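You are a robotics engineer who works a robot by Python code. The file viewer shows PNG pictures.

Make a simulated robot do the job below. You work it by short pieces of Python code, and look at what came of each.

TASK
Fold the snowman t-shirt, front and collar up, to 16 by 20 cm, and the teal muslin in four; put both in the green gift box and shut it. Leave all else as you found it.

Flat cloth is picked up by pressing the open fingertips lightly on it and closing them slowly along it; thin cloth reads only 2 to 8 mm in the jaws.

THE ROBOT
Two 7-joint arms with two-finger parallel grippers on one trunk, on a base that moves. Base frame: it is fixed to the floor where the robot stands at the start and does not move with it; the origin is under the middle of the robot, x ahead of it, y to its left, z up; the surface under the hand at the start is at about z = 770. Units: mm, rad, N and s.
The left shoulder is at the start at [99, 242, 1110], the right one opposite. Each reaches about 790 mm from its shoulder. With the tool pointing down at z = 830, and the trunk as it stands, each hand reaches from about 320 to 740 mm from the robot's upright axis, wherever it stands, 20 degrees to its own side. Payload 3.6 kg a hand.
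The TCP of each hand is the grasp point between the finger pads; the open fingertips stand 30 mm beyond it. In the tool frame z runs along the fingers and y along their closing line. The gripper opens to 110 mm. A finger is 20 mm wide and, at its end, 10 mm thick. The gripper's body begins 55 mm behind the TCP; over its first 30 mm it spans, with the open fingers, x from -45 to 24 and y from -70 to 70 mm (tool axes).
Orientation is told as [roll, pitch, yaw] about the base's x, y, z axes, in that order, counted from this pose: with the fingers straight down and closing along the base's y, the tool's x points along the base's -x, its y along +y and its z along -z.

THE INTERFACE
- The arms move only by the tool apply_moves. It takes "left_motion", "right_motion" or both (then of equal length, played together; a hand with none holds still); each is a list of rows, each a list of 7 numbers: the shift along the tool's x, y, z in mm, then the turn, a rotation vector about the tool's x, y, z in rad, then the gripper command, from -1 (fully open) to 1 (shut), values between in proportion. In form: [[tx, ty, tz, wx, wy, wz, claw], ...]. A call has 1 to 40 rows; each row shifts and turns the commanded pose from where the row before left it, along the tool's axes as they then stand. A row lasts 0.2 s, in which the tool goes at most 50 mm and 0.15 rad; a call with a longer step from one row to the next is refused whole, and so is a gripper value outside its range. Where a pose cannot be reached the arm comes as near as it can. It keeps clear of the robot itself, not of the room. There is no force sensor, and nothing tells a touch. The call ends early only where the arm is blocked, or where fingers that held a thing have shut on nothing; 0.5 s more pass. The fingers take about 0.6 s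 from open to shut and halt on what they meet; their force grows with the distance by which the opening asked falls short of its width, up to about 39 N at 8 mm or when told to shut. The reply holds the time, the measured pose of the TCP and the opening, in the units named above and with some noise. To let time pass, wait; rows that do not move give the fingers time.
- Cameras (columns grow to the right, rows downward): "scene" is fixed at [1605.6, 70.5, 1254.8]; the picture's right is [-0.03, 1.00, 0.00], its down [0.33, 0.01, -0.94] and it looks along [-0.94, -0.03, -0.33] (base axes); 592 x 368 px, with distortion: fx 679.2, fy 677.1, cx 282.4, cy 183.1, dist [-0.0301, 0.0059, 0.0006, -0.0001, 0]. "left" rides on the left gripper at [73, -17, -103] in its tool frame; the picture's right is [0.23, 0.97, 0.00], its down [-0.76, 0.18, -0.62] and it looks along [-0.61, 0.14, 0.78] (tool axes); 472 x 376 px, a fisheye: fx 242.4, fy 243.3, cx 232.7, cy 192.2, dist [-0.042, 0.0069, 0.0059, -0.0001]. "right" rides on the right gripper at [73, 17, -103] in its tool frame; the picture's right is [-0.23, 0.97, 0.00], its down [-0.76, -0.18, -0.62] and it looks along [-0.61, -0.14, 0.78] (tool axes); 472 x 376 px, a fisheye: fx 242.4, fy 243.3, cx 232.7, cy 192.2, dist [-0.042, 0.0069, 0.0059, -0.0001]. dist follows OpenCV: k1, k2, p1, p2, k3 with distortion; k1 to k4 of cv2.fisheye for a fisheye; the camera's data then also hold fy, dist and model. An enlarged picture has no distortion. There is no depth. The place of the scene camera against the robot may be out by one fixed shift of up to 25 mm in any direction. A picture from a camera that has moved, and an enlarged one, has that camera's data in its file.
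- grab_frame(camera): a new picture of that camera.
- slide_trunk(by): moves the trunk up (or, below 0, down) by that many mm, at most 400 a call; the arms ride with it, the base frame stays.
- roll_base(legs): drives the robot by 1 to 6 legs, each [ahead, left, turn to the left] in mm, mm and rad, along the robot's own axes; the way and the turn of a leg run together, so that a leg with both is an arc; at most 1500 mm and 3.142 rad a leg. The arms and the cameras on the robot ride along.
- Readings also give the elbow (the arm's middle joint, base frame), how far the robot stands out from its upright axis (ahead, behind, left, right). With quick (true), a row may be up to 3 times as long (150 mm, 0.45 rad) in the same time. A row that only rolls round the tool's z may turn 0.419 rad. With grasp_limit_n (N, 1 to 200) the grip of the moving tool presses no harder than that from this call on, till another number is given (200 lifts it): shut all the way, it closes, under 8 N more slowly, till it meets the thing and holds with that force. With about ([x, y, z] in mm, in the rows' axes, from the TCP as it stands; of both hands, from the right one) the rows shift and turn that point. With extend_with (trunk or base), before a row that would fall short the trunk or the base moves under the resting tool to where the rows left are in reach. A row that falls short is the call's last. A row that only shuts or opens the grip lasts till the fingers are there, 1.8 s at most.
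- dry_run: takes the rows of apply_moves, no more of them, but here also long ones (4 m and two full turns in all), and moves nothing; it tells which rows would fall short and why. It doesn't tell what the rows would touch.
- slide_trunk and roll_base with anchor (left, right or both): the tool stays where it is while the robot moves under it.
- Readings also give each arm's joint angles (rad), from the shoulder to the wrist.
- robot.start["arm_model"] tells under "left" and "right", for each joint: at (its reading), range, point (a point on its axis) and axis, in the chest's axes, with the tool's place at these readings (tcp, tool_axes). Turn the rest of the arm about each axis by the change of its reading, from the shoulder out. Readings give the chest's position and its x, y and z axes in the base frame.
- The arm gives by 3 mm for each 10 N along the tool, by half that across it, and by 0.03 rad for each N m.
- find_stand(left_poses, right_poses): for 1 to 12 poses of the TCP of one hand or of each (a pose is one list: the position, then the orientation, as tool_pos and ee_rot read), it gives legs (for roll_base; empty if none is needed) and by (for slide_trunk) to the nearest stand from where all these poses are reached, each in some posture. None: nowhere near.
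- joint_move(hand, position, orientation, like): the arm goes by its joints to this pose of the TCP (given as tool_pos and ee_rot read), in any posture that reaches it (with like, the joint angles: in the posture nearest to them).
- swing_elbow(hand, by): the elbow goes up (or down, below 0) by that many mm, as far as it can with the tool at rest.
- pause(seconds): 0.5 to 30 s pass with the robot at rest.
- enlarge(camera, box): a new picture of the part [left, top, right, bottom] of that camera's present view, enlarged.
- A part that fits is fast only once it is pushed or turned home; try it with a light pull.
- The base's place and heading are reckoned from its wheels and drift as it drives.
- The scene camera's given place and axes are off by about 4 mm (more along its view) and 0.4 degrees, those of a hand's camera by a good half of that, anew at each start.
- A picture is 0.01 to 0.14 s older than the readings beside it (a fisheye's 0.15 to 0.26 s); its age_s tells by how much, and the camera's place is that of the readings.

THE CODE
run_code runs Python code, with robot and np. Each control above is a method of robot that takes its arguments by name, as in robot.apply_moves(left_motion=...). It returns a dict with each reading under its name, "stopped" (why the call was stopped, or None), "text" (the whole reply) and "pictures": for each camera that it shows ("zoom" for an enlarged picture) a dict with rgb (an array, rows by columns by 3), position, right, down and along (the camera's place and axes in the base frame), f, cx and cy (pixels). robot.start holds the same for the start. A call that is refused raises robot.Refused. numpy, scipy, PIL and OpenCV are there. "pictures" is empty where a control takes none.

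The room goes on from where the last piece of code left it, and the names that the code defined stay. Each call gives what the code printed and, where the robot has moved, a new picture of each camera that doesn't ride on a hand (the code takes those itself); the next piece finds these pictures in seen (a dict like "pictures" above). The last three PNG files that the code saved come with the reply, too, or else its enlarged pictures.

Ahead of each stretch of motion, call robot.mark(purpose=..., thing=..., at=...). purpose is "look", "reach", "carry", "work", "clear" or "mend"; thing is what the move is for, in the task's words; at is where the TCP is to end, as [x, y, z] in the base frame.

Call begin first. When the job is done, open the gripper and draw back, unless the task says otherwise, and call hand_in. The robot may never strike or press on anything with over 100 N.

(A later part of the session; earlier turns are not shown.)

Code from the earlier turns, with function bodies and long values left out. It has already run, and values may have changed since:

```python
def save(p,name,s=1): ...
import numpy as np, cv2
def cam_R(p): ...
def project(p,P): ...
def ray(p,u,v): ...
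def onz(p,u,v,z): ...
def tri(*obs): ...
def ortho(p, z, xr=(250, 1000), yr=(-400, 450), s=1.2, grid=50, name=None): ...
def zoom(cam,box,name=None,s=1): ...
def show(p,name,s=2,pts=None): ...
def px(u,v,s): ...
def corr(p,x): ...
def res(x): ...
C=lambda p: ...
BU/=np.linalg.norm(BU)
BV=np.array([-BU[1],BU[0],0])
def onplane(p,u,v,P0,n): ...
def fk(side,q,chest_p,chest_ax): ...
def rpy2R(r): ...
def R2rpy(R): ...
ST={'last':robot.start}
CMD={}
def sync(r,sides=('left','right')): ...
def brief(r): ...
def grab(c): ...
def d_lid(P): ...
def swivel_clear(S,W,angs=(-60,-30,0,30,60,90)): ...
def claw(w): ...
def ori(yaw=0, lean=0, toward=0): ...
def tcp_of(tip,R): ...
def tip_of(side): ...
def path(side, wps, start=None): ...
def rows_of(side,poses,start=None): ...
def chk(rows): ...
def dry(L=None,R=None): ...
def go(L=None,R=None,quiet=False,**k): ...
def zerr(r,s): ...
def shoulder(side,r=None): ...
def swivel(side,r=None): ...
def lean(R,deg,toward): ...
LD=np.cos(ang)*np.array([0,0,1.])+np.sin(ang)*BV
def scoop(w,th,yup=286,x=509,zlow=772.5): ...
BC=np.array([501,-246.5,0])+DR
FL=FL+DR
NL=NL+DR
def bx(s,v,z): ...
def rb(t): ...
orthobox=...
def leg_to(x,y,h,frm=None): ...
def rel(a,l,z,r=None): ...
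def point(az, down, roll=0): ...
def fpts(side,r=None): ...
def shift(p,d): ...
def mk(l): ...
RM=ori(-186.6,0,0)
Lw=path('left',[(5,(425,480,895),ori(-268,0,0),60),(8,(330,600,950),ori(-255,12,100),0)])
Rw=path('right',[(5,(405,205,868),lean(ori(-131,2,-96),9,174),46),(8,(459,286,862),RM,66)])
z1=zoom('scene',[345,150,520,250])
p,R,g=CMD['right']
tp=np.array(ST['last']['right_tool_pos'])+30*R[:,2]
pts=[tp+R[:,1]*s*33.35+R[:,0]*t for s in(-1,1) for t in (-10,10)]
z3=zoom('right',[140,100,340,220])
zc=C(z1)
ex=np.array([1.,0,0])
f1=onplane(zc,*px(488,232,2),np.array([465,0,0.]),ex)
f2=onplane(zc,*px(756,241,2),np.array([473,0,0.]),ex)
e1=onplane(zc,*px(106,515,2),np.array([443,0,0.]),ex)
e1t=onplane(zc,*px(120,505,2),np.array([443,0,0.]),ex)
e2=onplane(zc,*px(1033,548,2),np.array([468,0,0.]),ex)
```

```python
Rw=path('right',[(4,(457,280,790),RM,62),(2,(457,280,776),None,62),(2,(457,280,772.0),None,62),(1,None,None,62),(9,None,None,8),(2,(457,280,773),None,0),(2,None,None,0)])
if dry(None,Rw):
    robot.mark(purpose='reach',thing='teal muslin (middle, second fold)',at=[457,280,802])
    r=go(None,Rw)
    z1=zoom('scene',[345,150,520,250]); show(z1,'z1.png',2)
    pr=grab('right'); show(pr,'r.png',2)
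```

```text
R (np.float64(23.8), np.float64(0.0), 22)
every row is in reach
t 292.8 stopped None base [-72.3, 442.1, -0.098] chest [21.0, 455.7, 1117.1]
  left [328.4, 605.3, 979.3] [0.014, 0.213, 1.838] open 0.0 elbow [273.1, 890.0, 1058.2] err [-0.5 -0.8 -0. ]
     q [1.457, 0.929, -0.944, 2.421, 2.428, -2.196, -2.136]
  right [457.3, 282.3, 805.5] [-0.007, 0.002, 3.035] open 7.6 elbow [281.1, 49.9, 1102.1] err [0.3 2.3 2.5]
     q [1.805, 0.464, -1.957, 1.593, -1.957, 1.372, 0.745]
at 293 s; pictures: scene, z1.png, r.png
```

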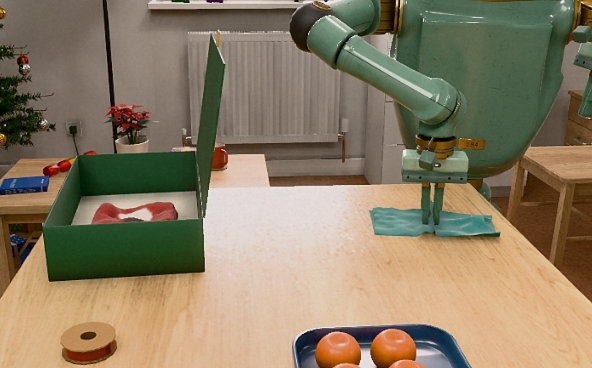

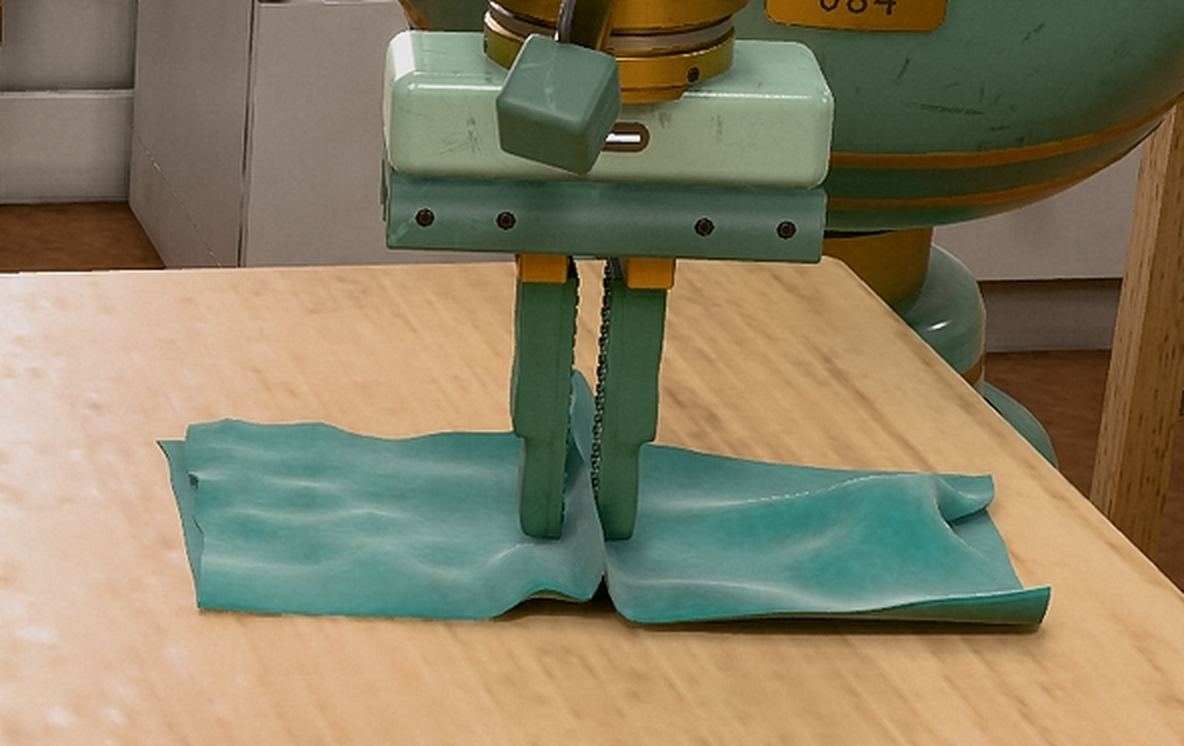

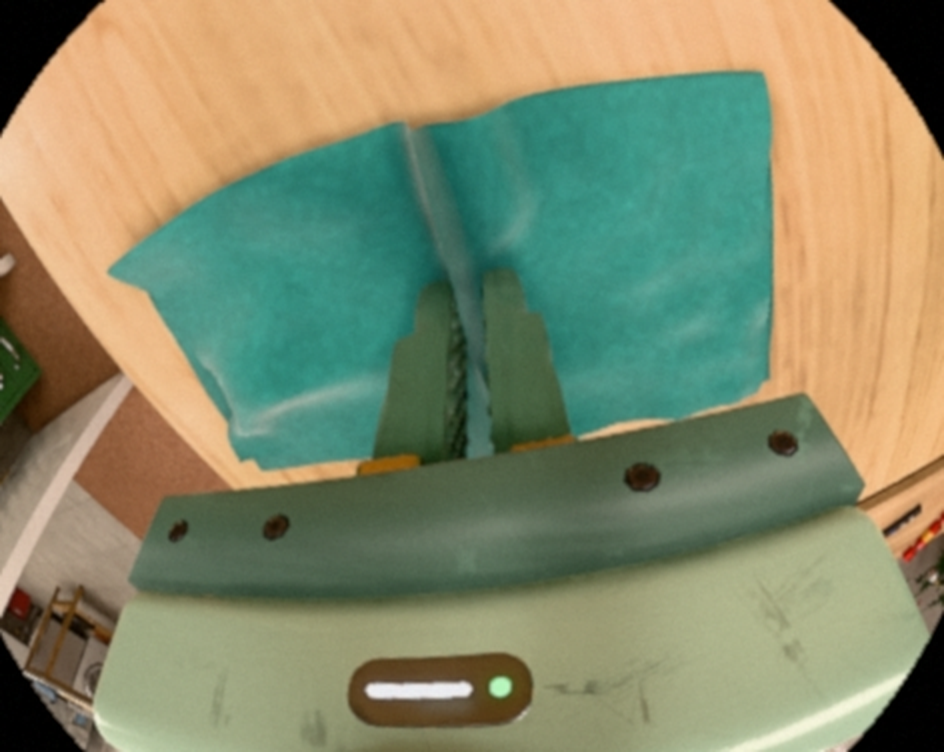

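```python
Rw=path('right',[(3,(457,280,795),None,0),(7,(455,279,905),None,0)])
robot.mark(purpose='work',thing='teal muslin (second fold)',at=[455,279,935])
r=go(None,Rw)
z1=zoom('scene',[345,130,520,250]); show(z1,'z1.png',2)
pr=grab('right'); show(pr,'r.png',2)
pl=grab('left'); show(pl,'l.png',2)
```

```text
t 295.3 stopped None base [-72.3, 442.1, -0.098] chest [21.5, 455.5, 1117.1]
  left [328.8, 605.2, 979.0] [0.015, 0.211, 1.838] open 0.0 elbow [271.9, 889.8, 1057.9] err [-0.1 -0.9 -0.3]
     q [1.457, 0.929, -0.944, 2.421, 2.428, -2.196, -2.136]
  right [455.8, 279.8, 935.7] [-0.01, -0.002, 3.035] open 2.7 elbow [264.9, 34.8, 1175.9] err [0.8 0.8 0.7]
     q [2.059, 0.525, -1.883, 1.682, -1.831, 1.604, 0.63]
at 296 s; pictures: scene, z1.png, r.png, l.png
```

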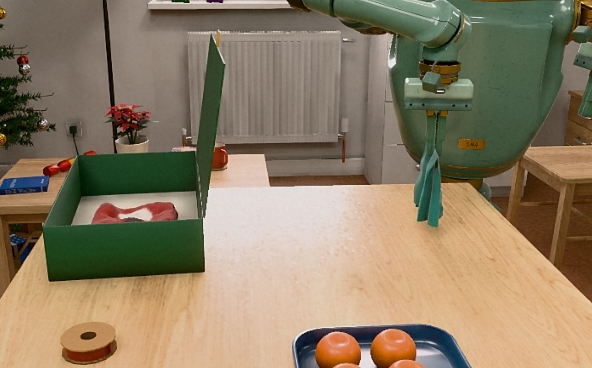

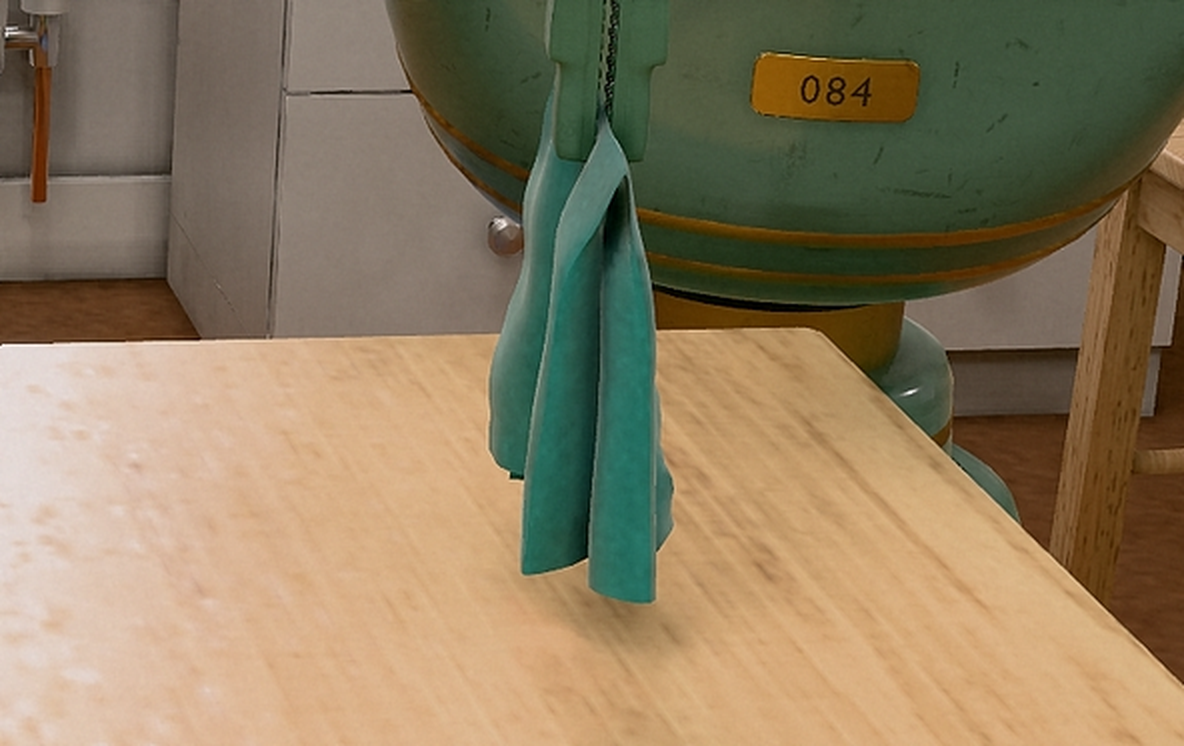

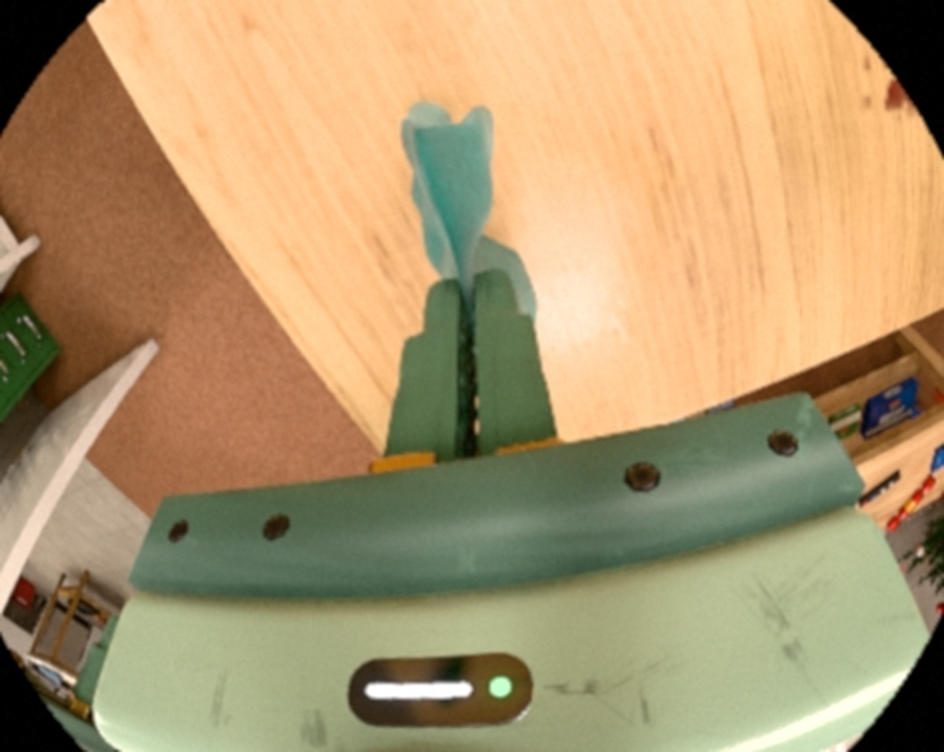

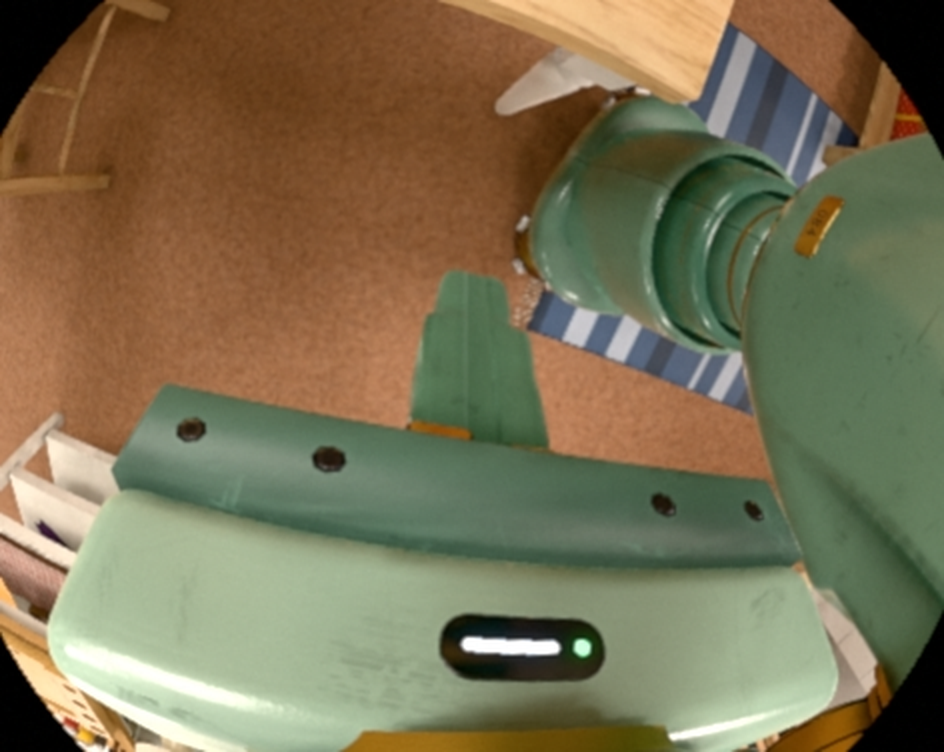

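```python
zc=C(z1)
print([onplane(zc,*px(u,v,2),np.array([x,0,0.]),ex).round() for u,v,x in [(622,600,512),(550,568,510),(510,476,400),(665,545,420)]])
RT=ori(-172,0,0); T=rel(249,-402,1010)
Rw=path('right',[(5,(400,235,975),ori(-183,0,0),0),(5,(265,130,1005),ori(-177,0,0),0),(6,T,RT,0)])
S=shoulder('right',ST['last'])
for k in (3,6,9,12,15):
    p,R,g=Rw[k]; print(p.round(), swivel_clear(S,p-192*R[:,2],(-15,0,15,30,45)))
ok=dry(None,Rw)
a=(-85,100,-0.05); legs=[leg_to(*a),leg_to(13,-32,-0.05,frm=a)]; print(np.round(legs,3))
```

```text
[array([512., 295., 788.]), array([510., 274., 797.]), array([400., 281., 782.]), array([420., 326., 768.])]
[415. 247. 995.] (423, [131, 137, 172, 223, 279])
[ 353.  199. 1021.] (364, [101, 128, 180, 239, 292])
[ 265.  130. 1035.] (293, [158, 196, 233, 263, 281])
[ 196.   72. 1039.] (257, [223, 242, 253, 254, 254])
[ 136.   18. 1040.] (250, [248, 248, 248, 248, 248])
R (np.float64(38.9), np.float64(0.021), 16)
every row is in reach
[[ 1.26280e+01 -3.42136e+02  4.80000e-02]
 [ 1.04475e+02 -1.26937e+02  0.00000e+00]]
at 296 s; pictures: scene
```

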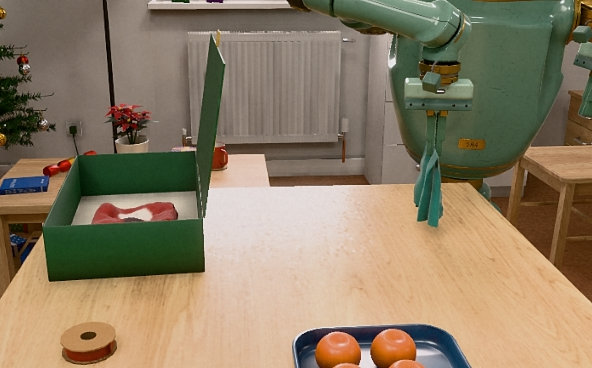

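```python
robot.mark(purpose='carry',thing='teal muslin',at=[396,-258,1040])
r=go(None,Rw)
if not r['stopped'] and r['right_opening']>1.2:
    r=robot.roll_base(legs=legs); sync(r); brief(r); print(swivel('right'))
pr=grab('right'); show(pr,'r.png',2)
pl=grab('left'); show(pl,'l.png',2)
ps=grab('scene'); show(ps,'s.png',2)
```

```text
t 300.3 stopped None base [-72.3, 442.1, -0.098] chest [20.7, 455.5, 1119.1]
  left [328.7, 605.2, 979.4] [0.015, 0.211, 1.836] open 0.0 elbow [271.0, 890.1, 1058.0] err [-0.2 -0.9  0.1]
     q [1.443, 0.927, -0.939, 2.419, 2.423, -2.199, -2.138]
  right [138.3, 16.5, 1039.3] [-0.011, -0.002, -3.002] open 2.7 elbow [-113.1, -95.8, 1079.0] err [ 2.1 -1.2 -0.7]
     q [2.217, 1.96, -1.396, 2.456, -2.375, 2.744, -0.846]
t 304.8 stopped None base [8.4, -40.9, -0.059] chest [111.5, -50.0, 1116.4]
  left [402.2, 131.3, 978.7] [0.017, 0.207, 1.878] open 0.0 elbow [314.1, 433.1, 1058.9] err [0. 0. 0.]
     q [1.401, 1.007, -0.878, 2.466, 2.433, -2.168, -2.192]
  right [236.5, -462.9, 1038.2] [-0.005, -0.002, -2.96] open 2.7 elbow [-4.1, -587.2, 1082.0] err [0. 0. 0.]
     q [2.234, 1.934, -1.326, 2.522, -2.358, 2.82, -0.81]
(-21, 374)
at 306 s; pictures: scene, r.png, l.png, s.png
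```

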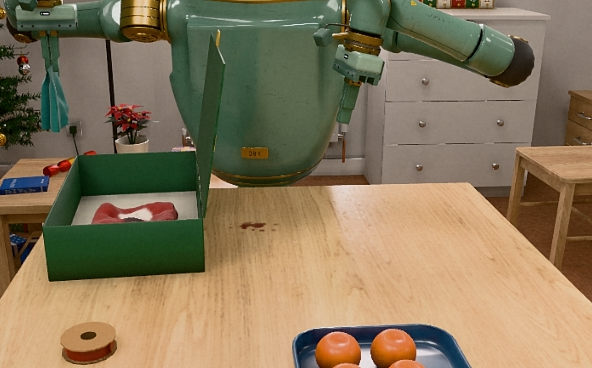

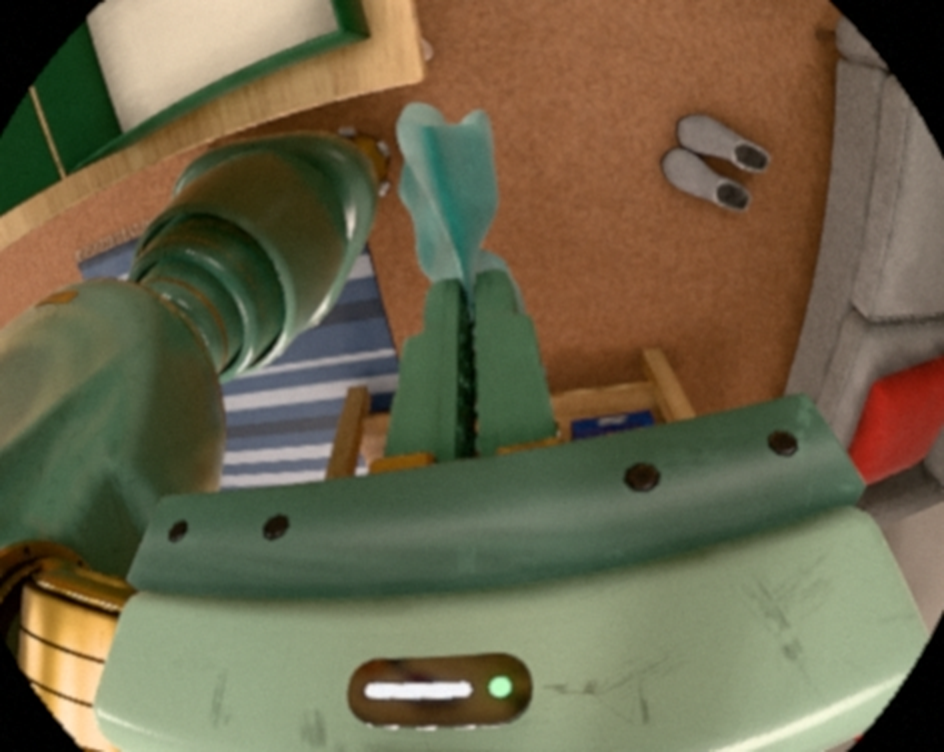

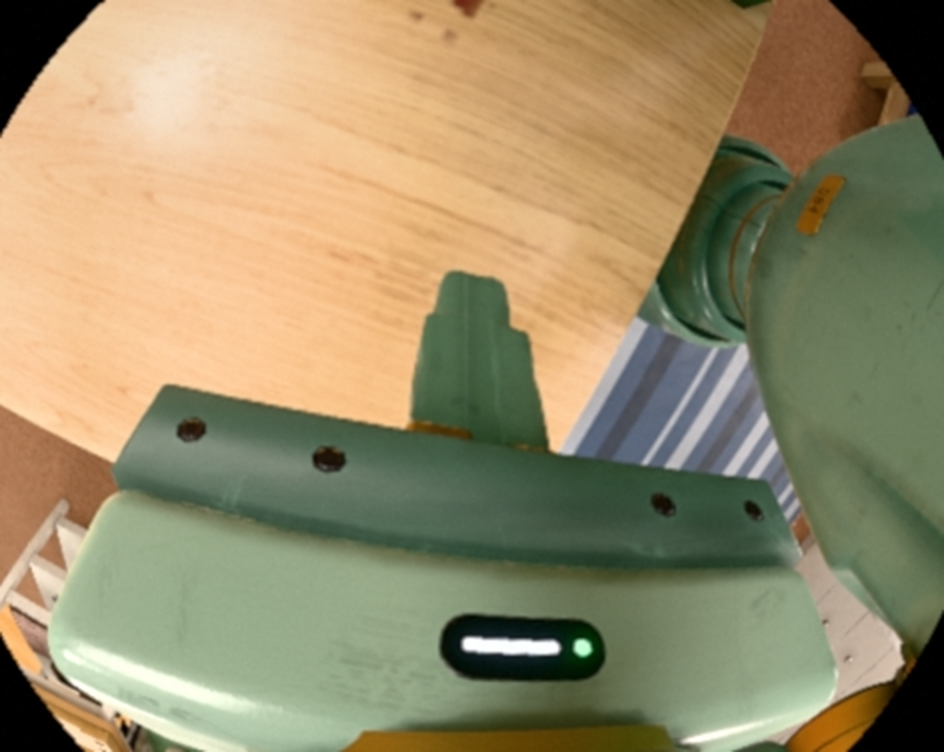

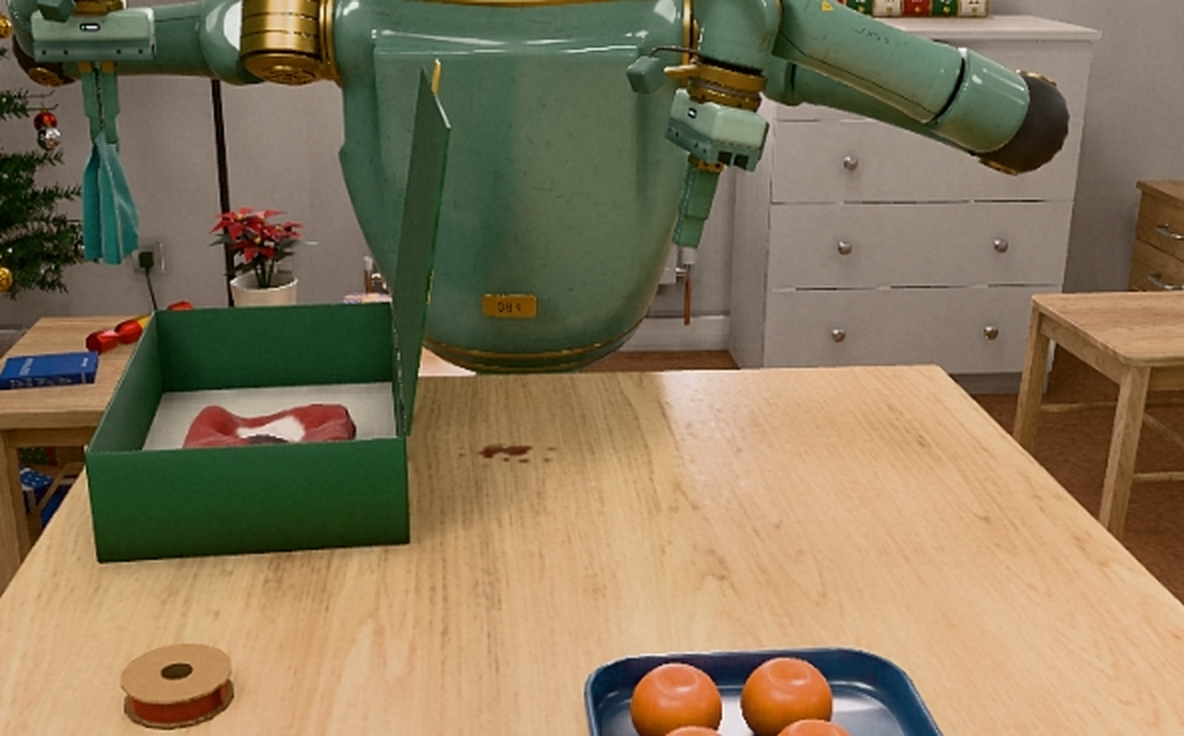

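```python
print(BC,BU,BV)
RBX=ori(-180+11.4,0,0)
Rw=path('right',[(5,(335,-375,1005),None,0),(6,bx(-92,5,990),RBX,0)])
if dry(None,Rw):
    robot.mark(purpose='carry',thing='teal muslin',at=[float(v) for v in Rw[-1][0].round()])
    r=go(None,Rw); print(swivel('right'))
    pr=grab('right'); show(pr,'r.png',2)
    z1=zoom('scene',[20,20,260,260]); show(z1,'z1.png',2)
```

```text
[ 499.  -237.5    0. ] [0.98036946 0.19716928 0.        ] [-0.19716928  0.98036946  0.        ]
R (np.float64(28.0), np.float64(0.003), 11)
every row is in reach
t 310.9 stopped None base [7.7, -49.9, -0.059] chest [111.4, -50.1, 1116.7]
  left [401.6, 132.5, 977.2] [0.017, 0.206, 1.878] open 0.0 elbow [311.9, 433.0, 1058.0] err [-0.6  1.2 -1.5]
     q [1.393, 1.011, -0.878, 2.468, 2.428, -2.168, -2.196]
  right [406.5, -249.5, 1021.1] [0.003, 0.002, -2.939] open 2.7 elbow [297.1, -521.1, 1171.0] err [-1.3  1.2  1.1]
     q [2.035, 0.86, -1.447, 2.262, -1.991, 2.103, 0.45]
(1, 192)
at 311 s; pictures: scene, r.png, z1.png
```

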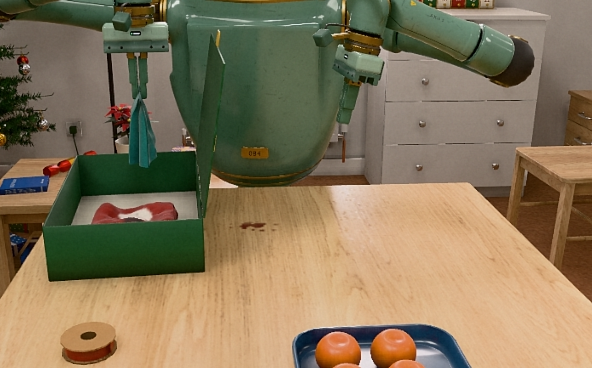

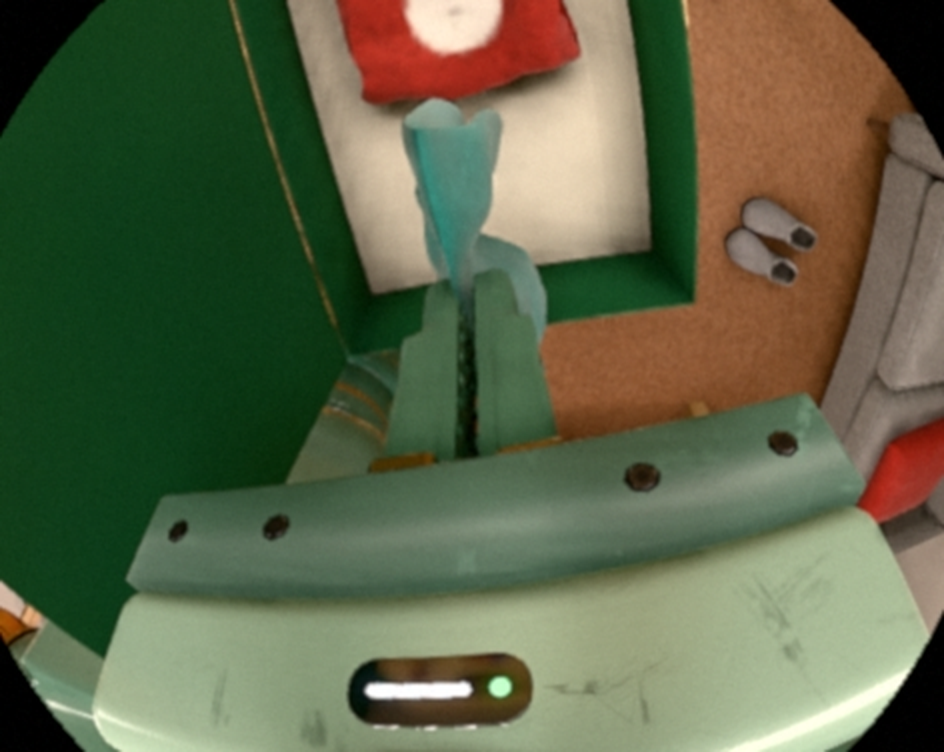

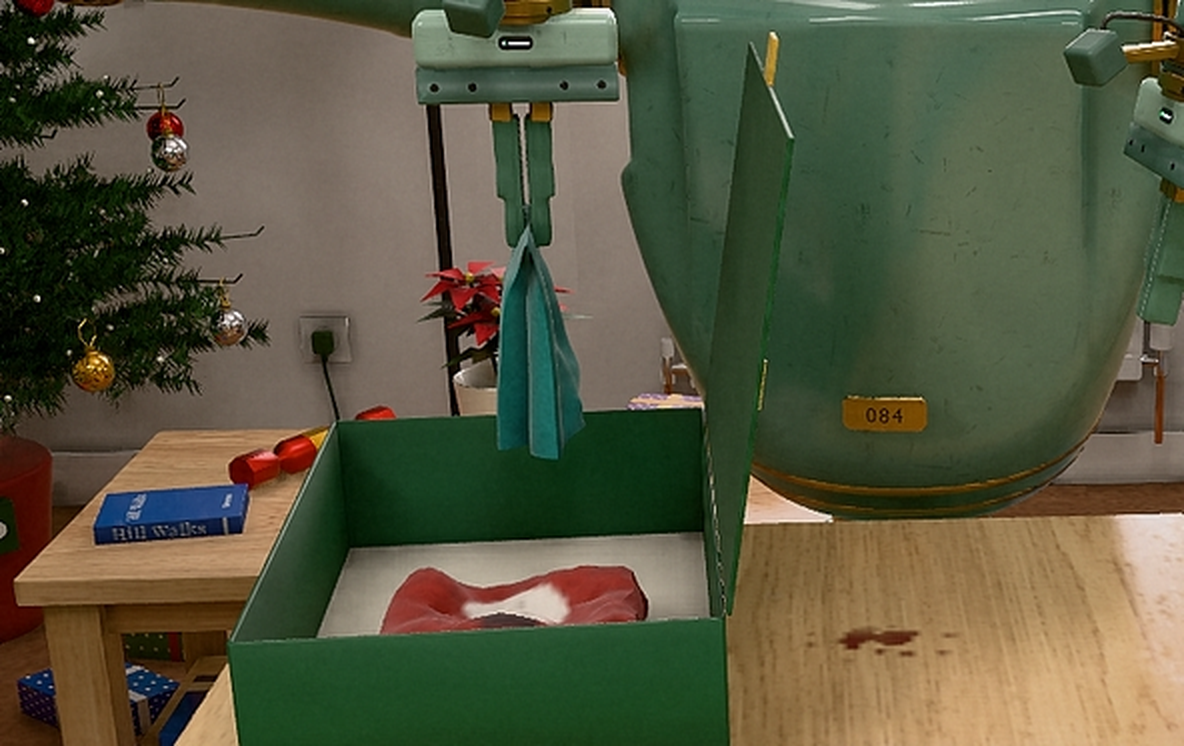

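```python
def sv(P): P=np.array(P,float)-BC; return np.array([P@BU,P@BV,P[2]]).round(1)
for n,(u,v),z in [('floor NL',(372,294),774),('floor NR',(650,250),774),('rim NL',(348,358),857),('rim NR',(694,302),857),('rim L',(232,0),857),('rim R',(690,30),857),('floor L',(288,0),774),('floor R',(628,0),774),('shirt L',(368,102),785),('shirt R',(580,56),785),('shirt mid',(470,95),785)]:
    print(n,sv(onz(pr,*px(u,v,2),z)))
zc=C(z1)
print('fingers scene',sv(onplane(zc,*px(528,246,2),bx(-82,0,0),BU)))
for n,(u,v),s in [('far L half',(545,458),-35),('far R half',(515,450),-35),('near',(580,430),-150),('rimNR',(336,421),-180),('rimNL',(702,408),-180)]:
    print(n,sv(onplane(zc,*px(u,v,2),bx(s,0,0),BU)))
z2=zoom('right',[170,30,300,190]); show(z2,'z2.png',2)
z3=zoom('scene',[110,85,180,175]); show(z3,'z3.png',2)
```

```text
floor NL [-181.1  105.2  774. ]
floor NR [-188.9 -125.6  774. ]
rim NL [-185.7  110.5  857. ]
rim NR [-192.1 -129.8  857. ]
rim L [ 62.5 101.5 857. ]
rim R [ -13.3 -138.4  857. ]
floor L [ 68.1  95.8 774. ]
floor R [  13.2 -133.4  774. ]
shirt L [-29.6  59.5 785. ]
shirt R [-27.2 -87.5 785. ]
shirt mid [-43.   -8.4 785. ]
fingers scene [-82.   10.8 988.4]
far L half [-35.   14.9 872.3]
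far R half [-35.  -2. 878.]
near [-150.    32.5  853.2]
rimNR [-180.  -122.2  856.8]
rimNL [-180.   111.5  855.6]
at 312 s; pictures: z2.png, z3.png
```

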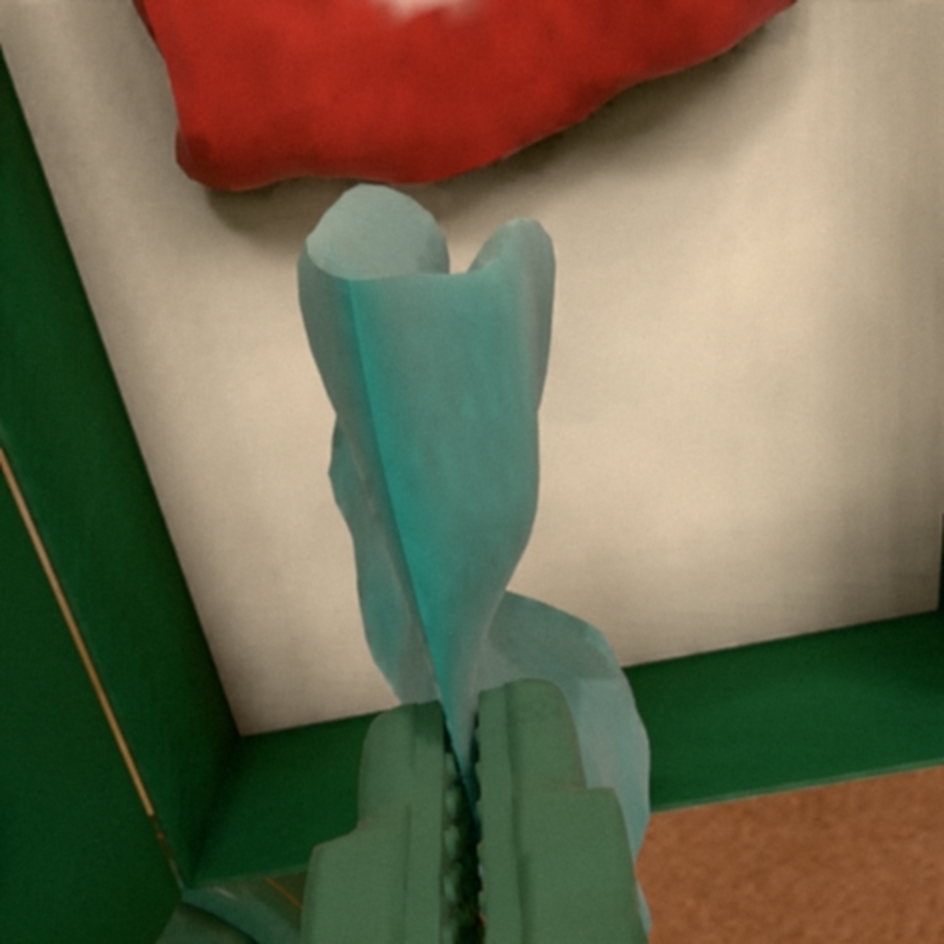

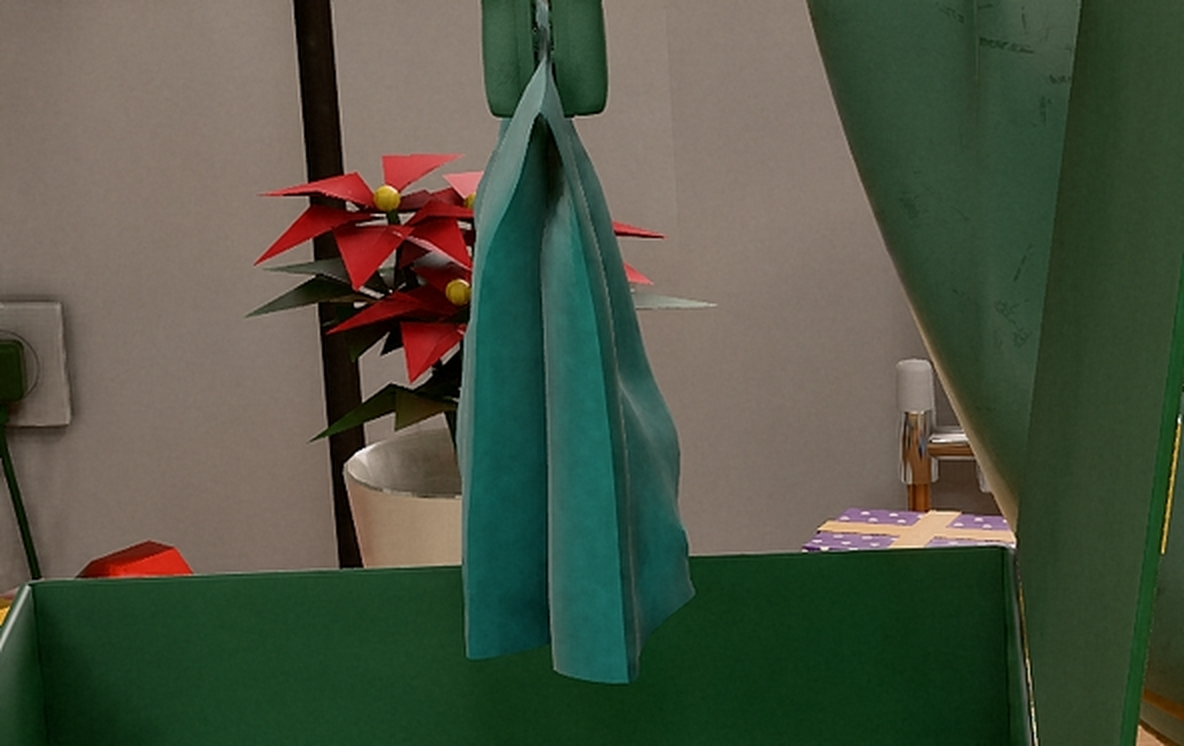

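```python
RBX=ori(-170.6,5,-80.6)
W=[(3,(-96,25,945)),(3,(-105,53,903)),(2,(-108,40,888)),(2,(-110,14,877)),(2,(-111,-12,858)),(2,(-112,-36,834)),(2,(-112,-55,808)),(3,(-113,-68,787))]
Rw=path('right',[(n,bx(*p),RBX,0) for n,p in W])
if dry(None,Rw):
    robot.mark(purpose='carry',thing='teal muslin (into the green gift box)',at=[float(v) for v in Rw[-1][0].round()])
    r=go(None,Rw); print(swivel('right'))
    pr=grab('right'); show(pr,'r.png',2)
    z1=zoom('scene',[40,110,220,240]); show(z1,'z1.png',2)
    orthobox(pr,780,'a.png',s=4,sr=(-200,0),vr=(-140,120))
```

```text
R (np.float64(19.3), np.float64(0.031), 19)
every row is in reach
t 317.1 stopped None base [7.7, -49.9, -0.059] chest [111.5, -50.4, 1116.1]
  left [401.5, 132.3, 977.2] [0.016, 0.206, 1.878] open 0.0 elbow [311.9, 433.0, 1058.0] err [-0.7  1.  -1.5]
     q [1.396, 1.011, -0.878, 2.468, 2.429, -2.168, -2.194]
  right [400.8, -327.5, 818.5] [-0.085, 0.0, -2.979] open 3.0 elbow [219.9, -575.0, 1075.0] err [-1.3  1.5  1.6]
     q [1.557, 1.169, -1.672, 2.262, -2.271, 1.562, 0.433]
(4, 225)
at 317 s; pictures: scene, r.png, z1.png, a.png
```

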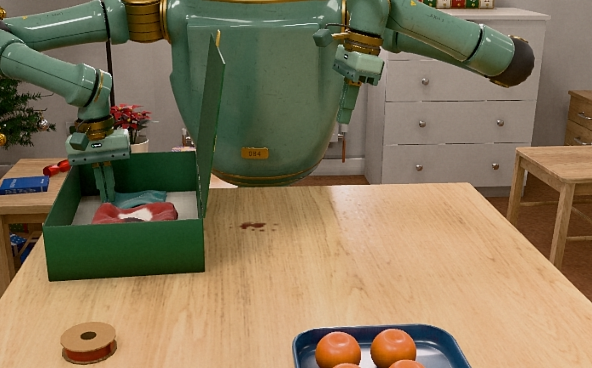

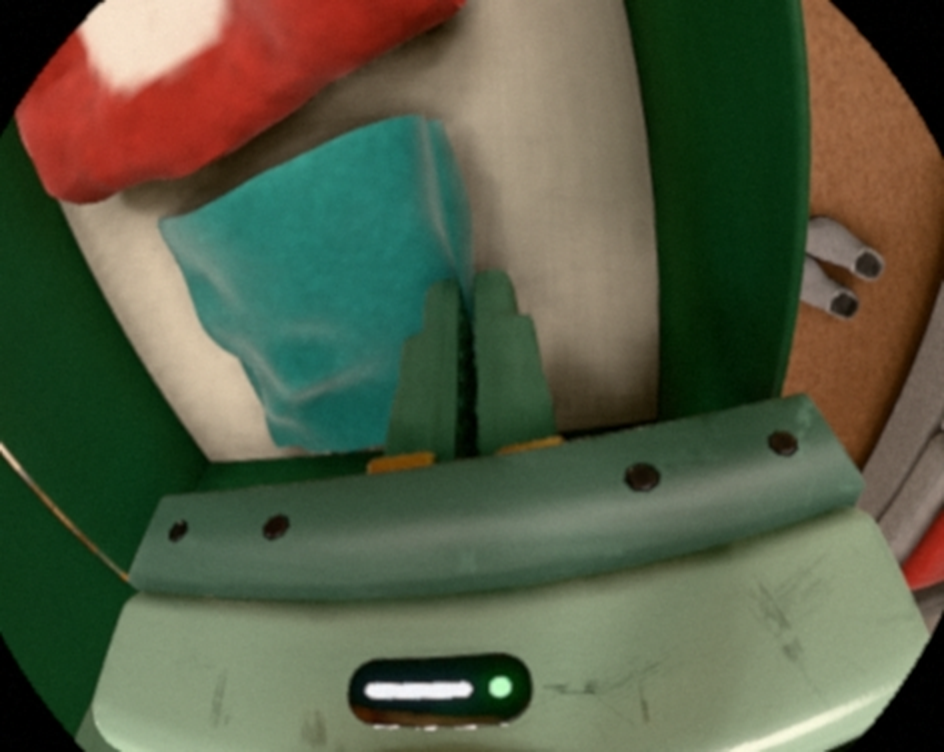

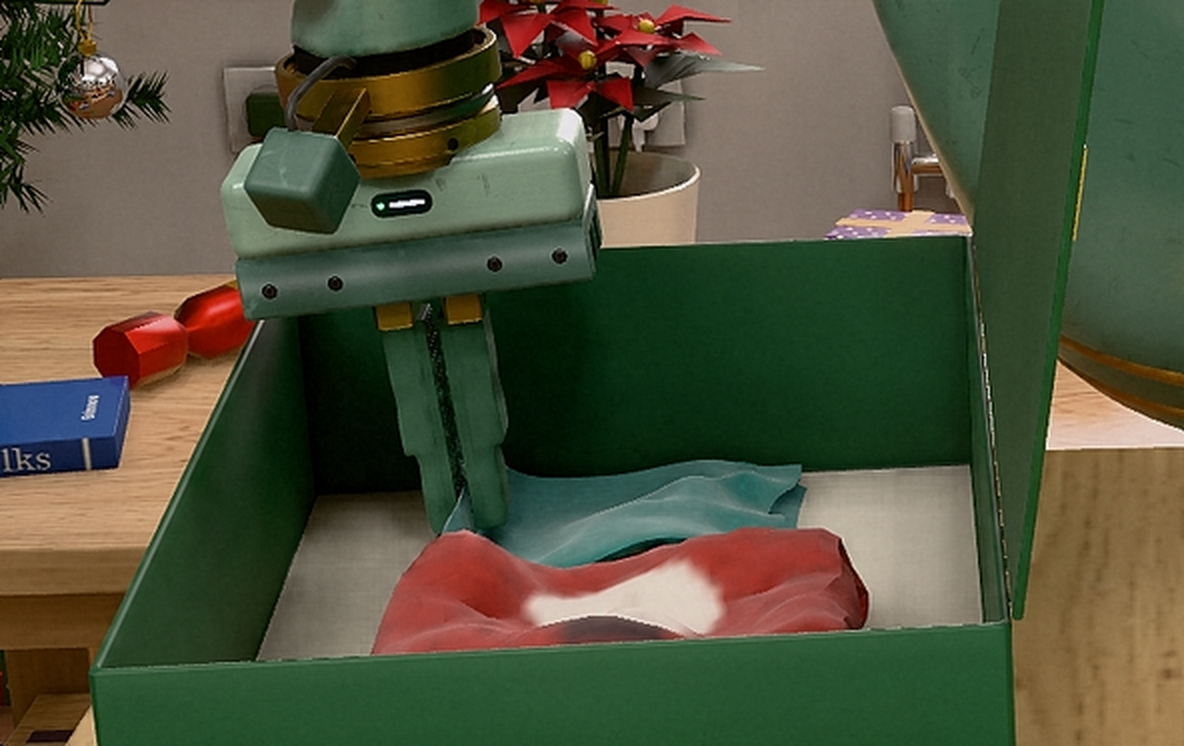

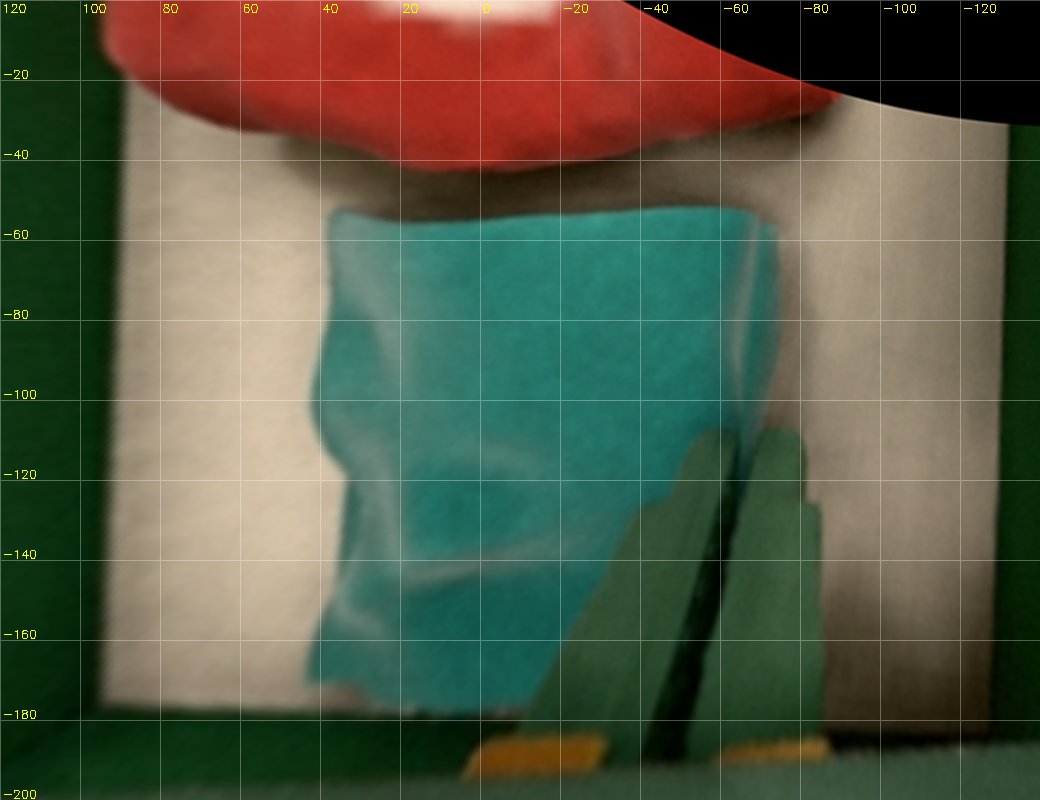

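```python
Rw=path('right',[(3,bx(-113,-68,786),None,20),(2,bx(-113,-76,802),None,24),(3,bx(-108,-72,860),None,34),(3,bx(-95,-60,930),None,50)])
if dry(None,Rw):
    robot.mark(purpose='clear',thing='teal muslin',at=[float(v) for v in Rw[-1][0].round()])
    r=go(None,Rw)
    pr=grab('right'); show(pr,'r.png',2)
    z1=zoom('scene',[70,170,200,240]); show(z1,'z1.png',2)
    orthobox(pr,780,'a.png',s=4,sr=(-200,40),vr=(-140,120))
```

```text
R (np.float64(25.8), np.float64(0.0), 11)
every row is in reach
t 320.2 stopped None base [7.7, -49.9, -0.059] chest [111.6, -50.4, 1116.1]
  left [401.6, 132.2, 977.2] [0.016, 0.206, 1.878] open 0.0 elbow [312.9, 433.1, 1058.1] err [-0.6  0.9 -1.5]
     q [1.396, 1.011, -0.878, 2.468, 2.429, -2.168, -2.194]
  right [417.3, -316.2, 961.4] [-0.087, 0.0, -2.975] open 50.0 elbow [235.2, -569.9, 1127.0] err [-0.8  1.4  1.5]
     q [1.869, 1.134, -1.489, 2.265, -2.042, 1.934, 0.288]
at 320 s; pictures: scene, r.png, z1.png, a.png
```

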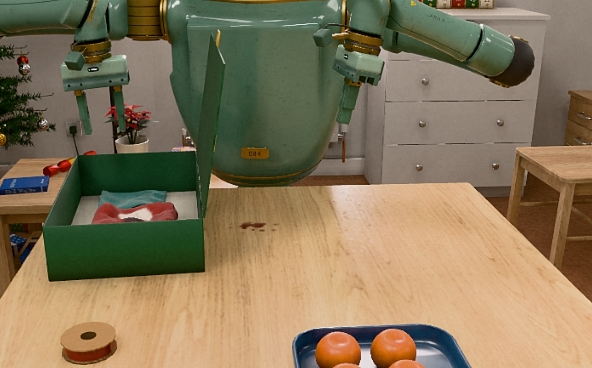

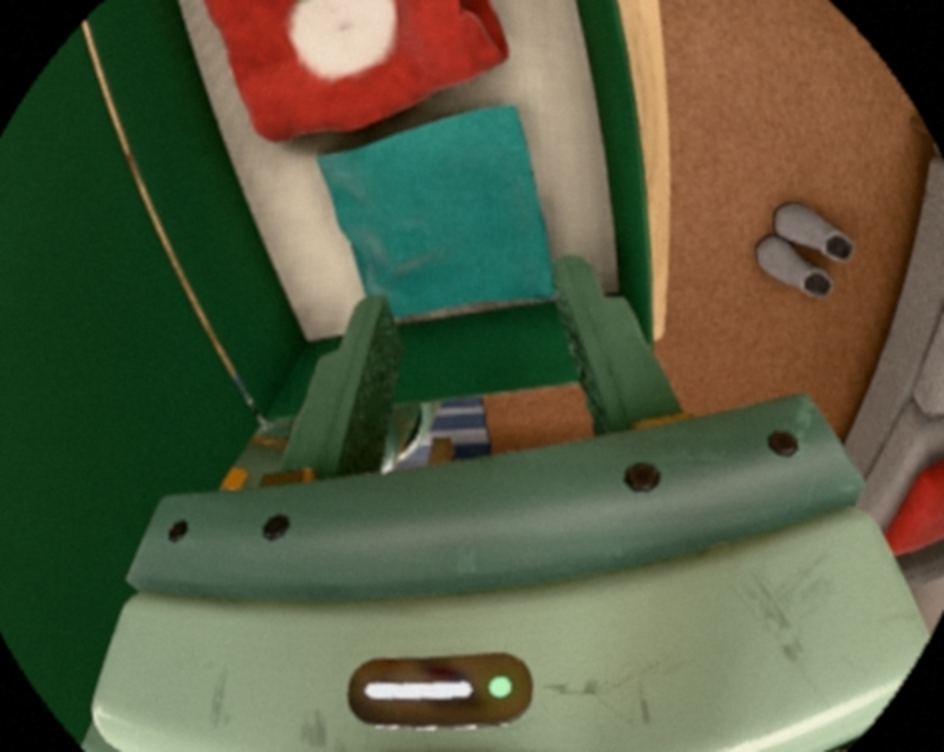

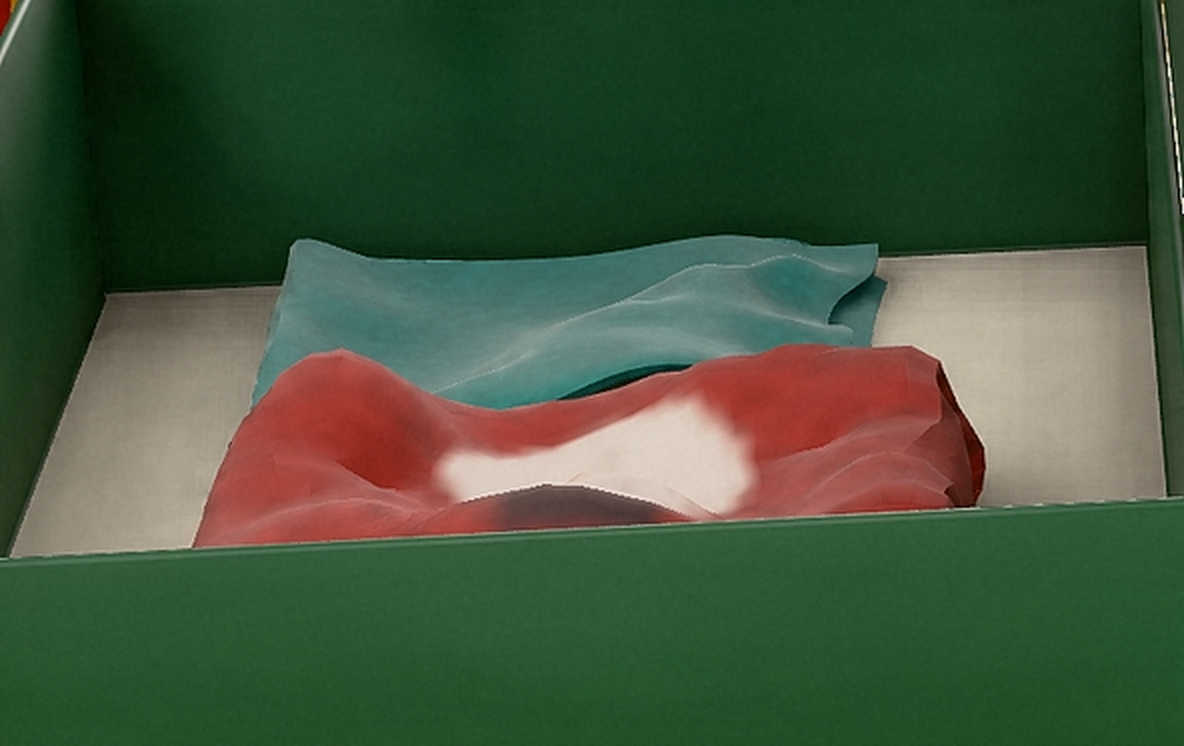

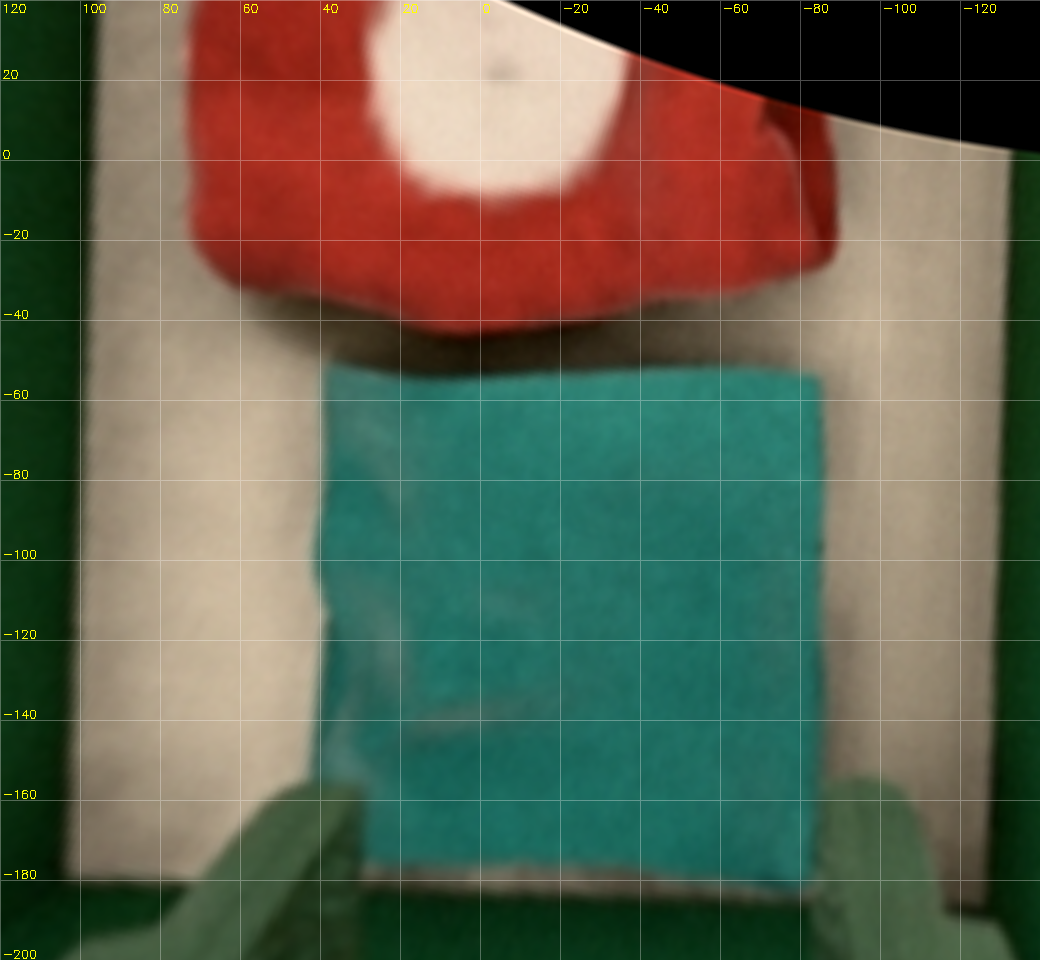

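```python
zc=C(z1)
for n,(u,v),s in [('L lump',(860,347),-18),('R lump',(335,350),-18),('mid',(520,408),-30),('muslin wave',(790,256),-125)]:
    print(n,sv(onplane(zc,*px(u,v,2),bx(s,0,0),BU)))
z3=zoom('scene',[150,20,290,240]); show(z3,'z3.png',2)
z2=zoom('right',[60,0,300,180]); show(z2,'z2.png',2)
pl=grab('left'); show(pl,'l.png',2)
print(NL,FL,LD,sv(NL),sv(FL))
```

```text
L lump [-18.   47.  808.7]
R lump [-18.  -55.3 813.8]
mid [-30.  -21.4 794.7]
muslin wave [-125.    30.9  790. ]
[ 297. -157.  857.] [655. -85. 857.] [-0.03110081  0.15464014  0.98748122] [-182.2  118.7  857. ] [183.  118.7 857. ]
at 320 s; pictures: z3.png, z2.png, l.png
```

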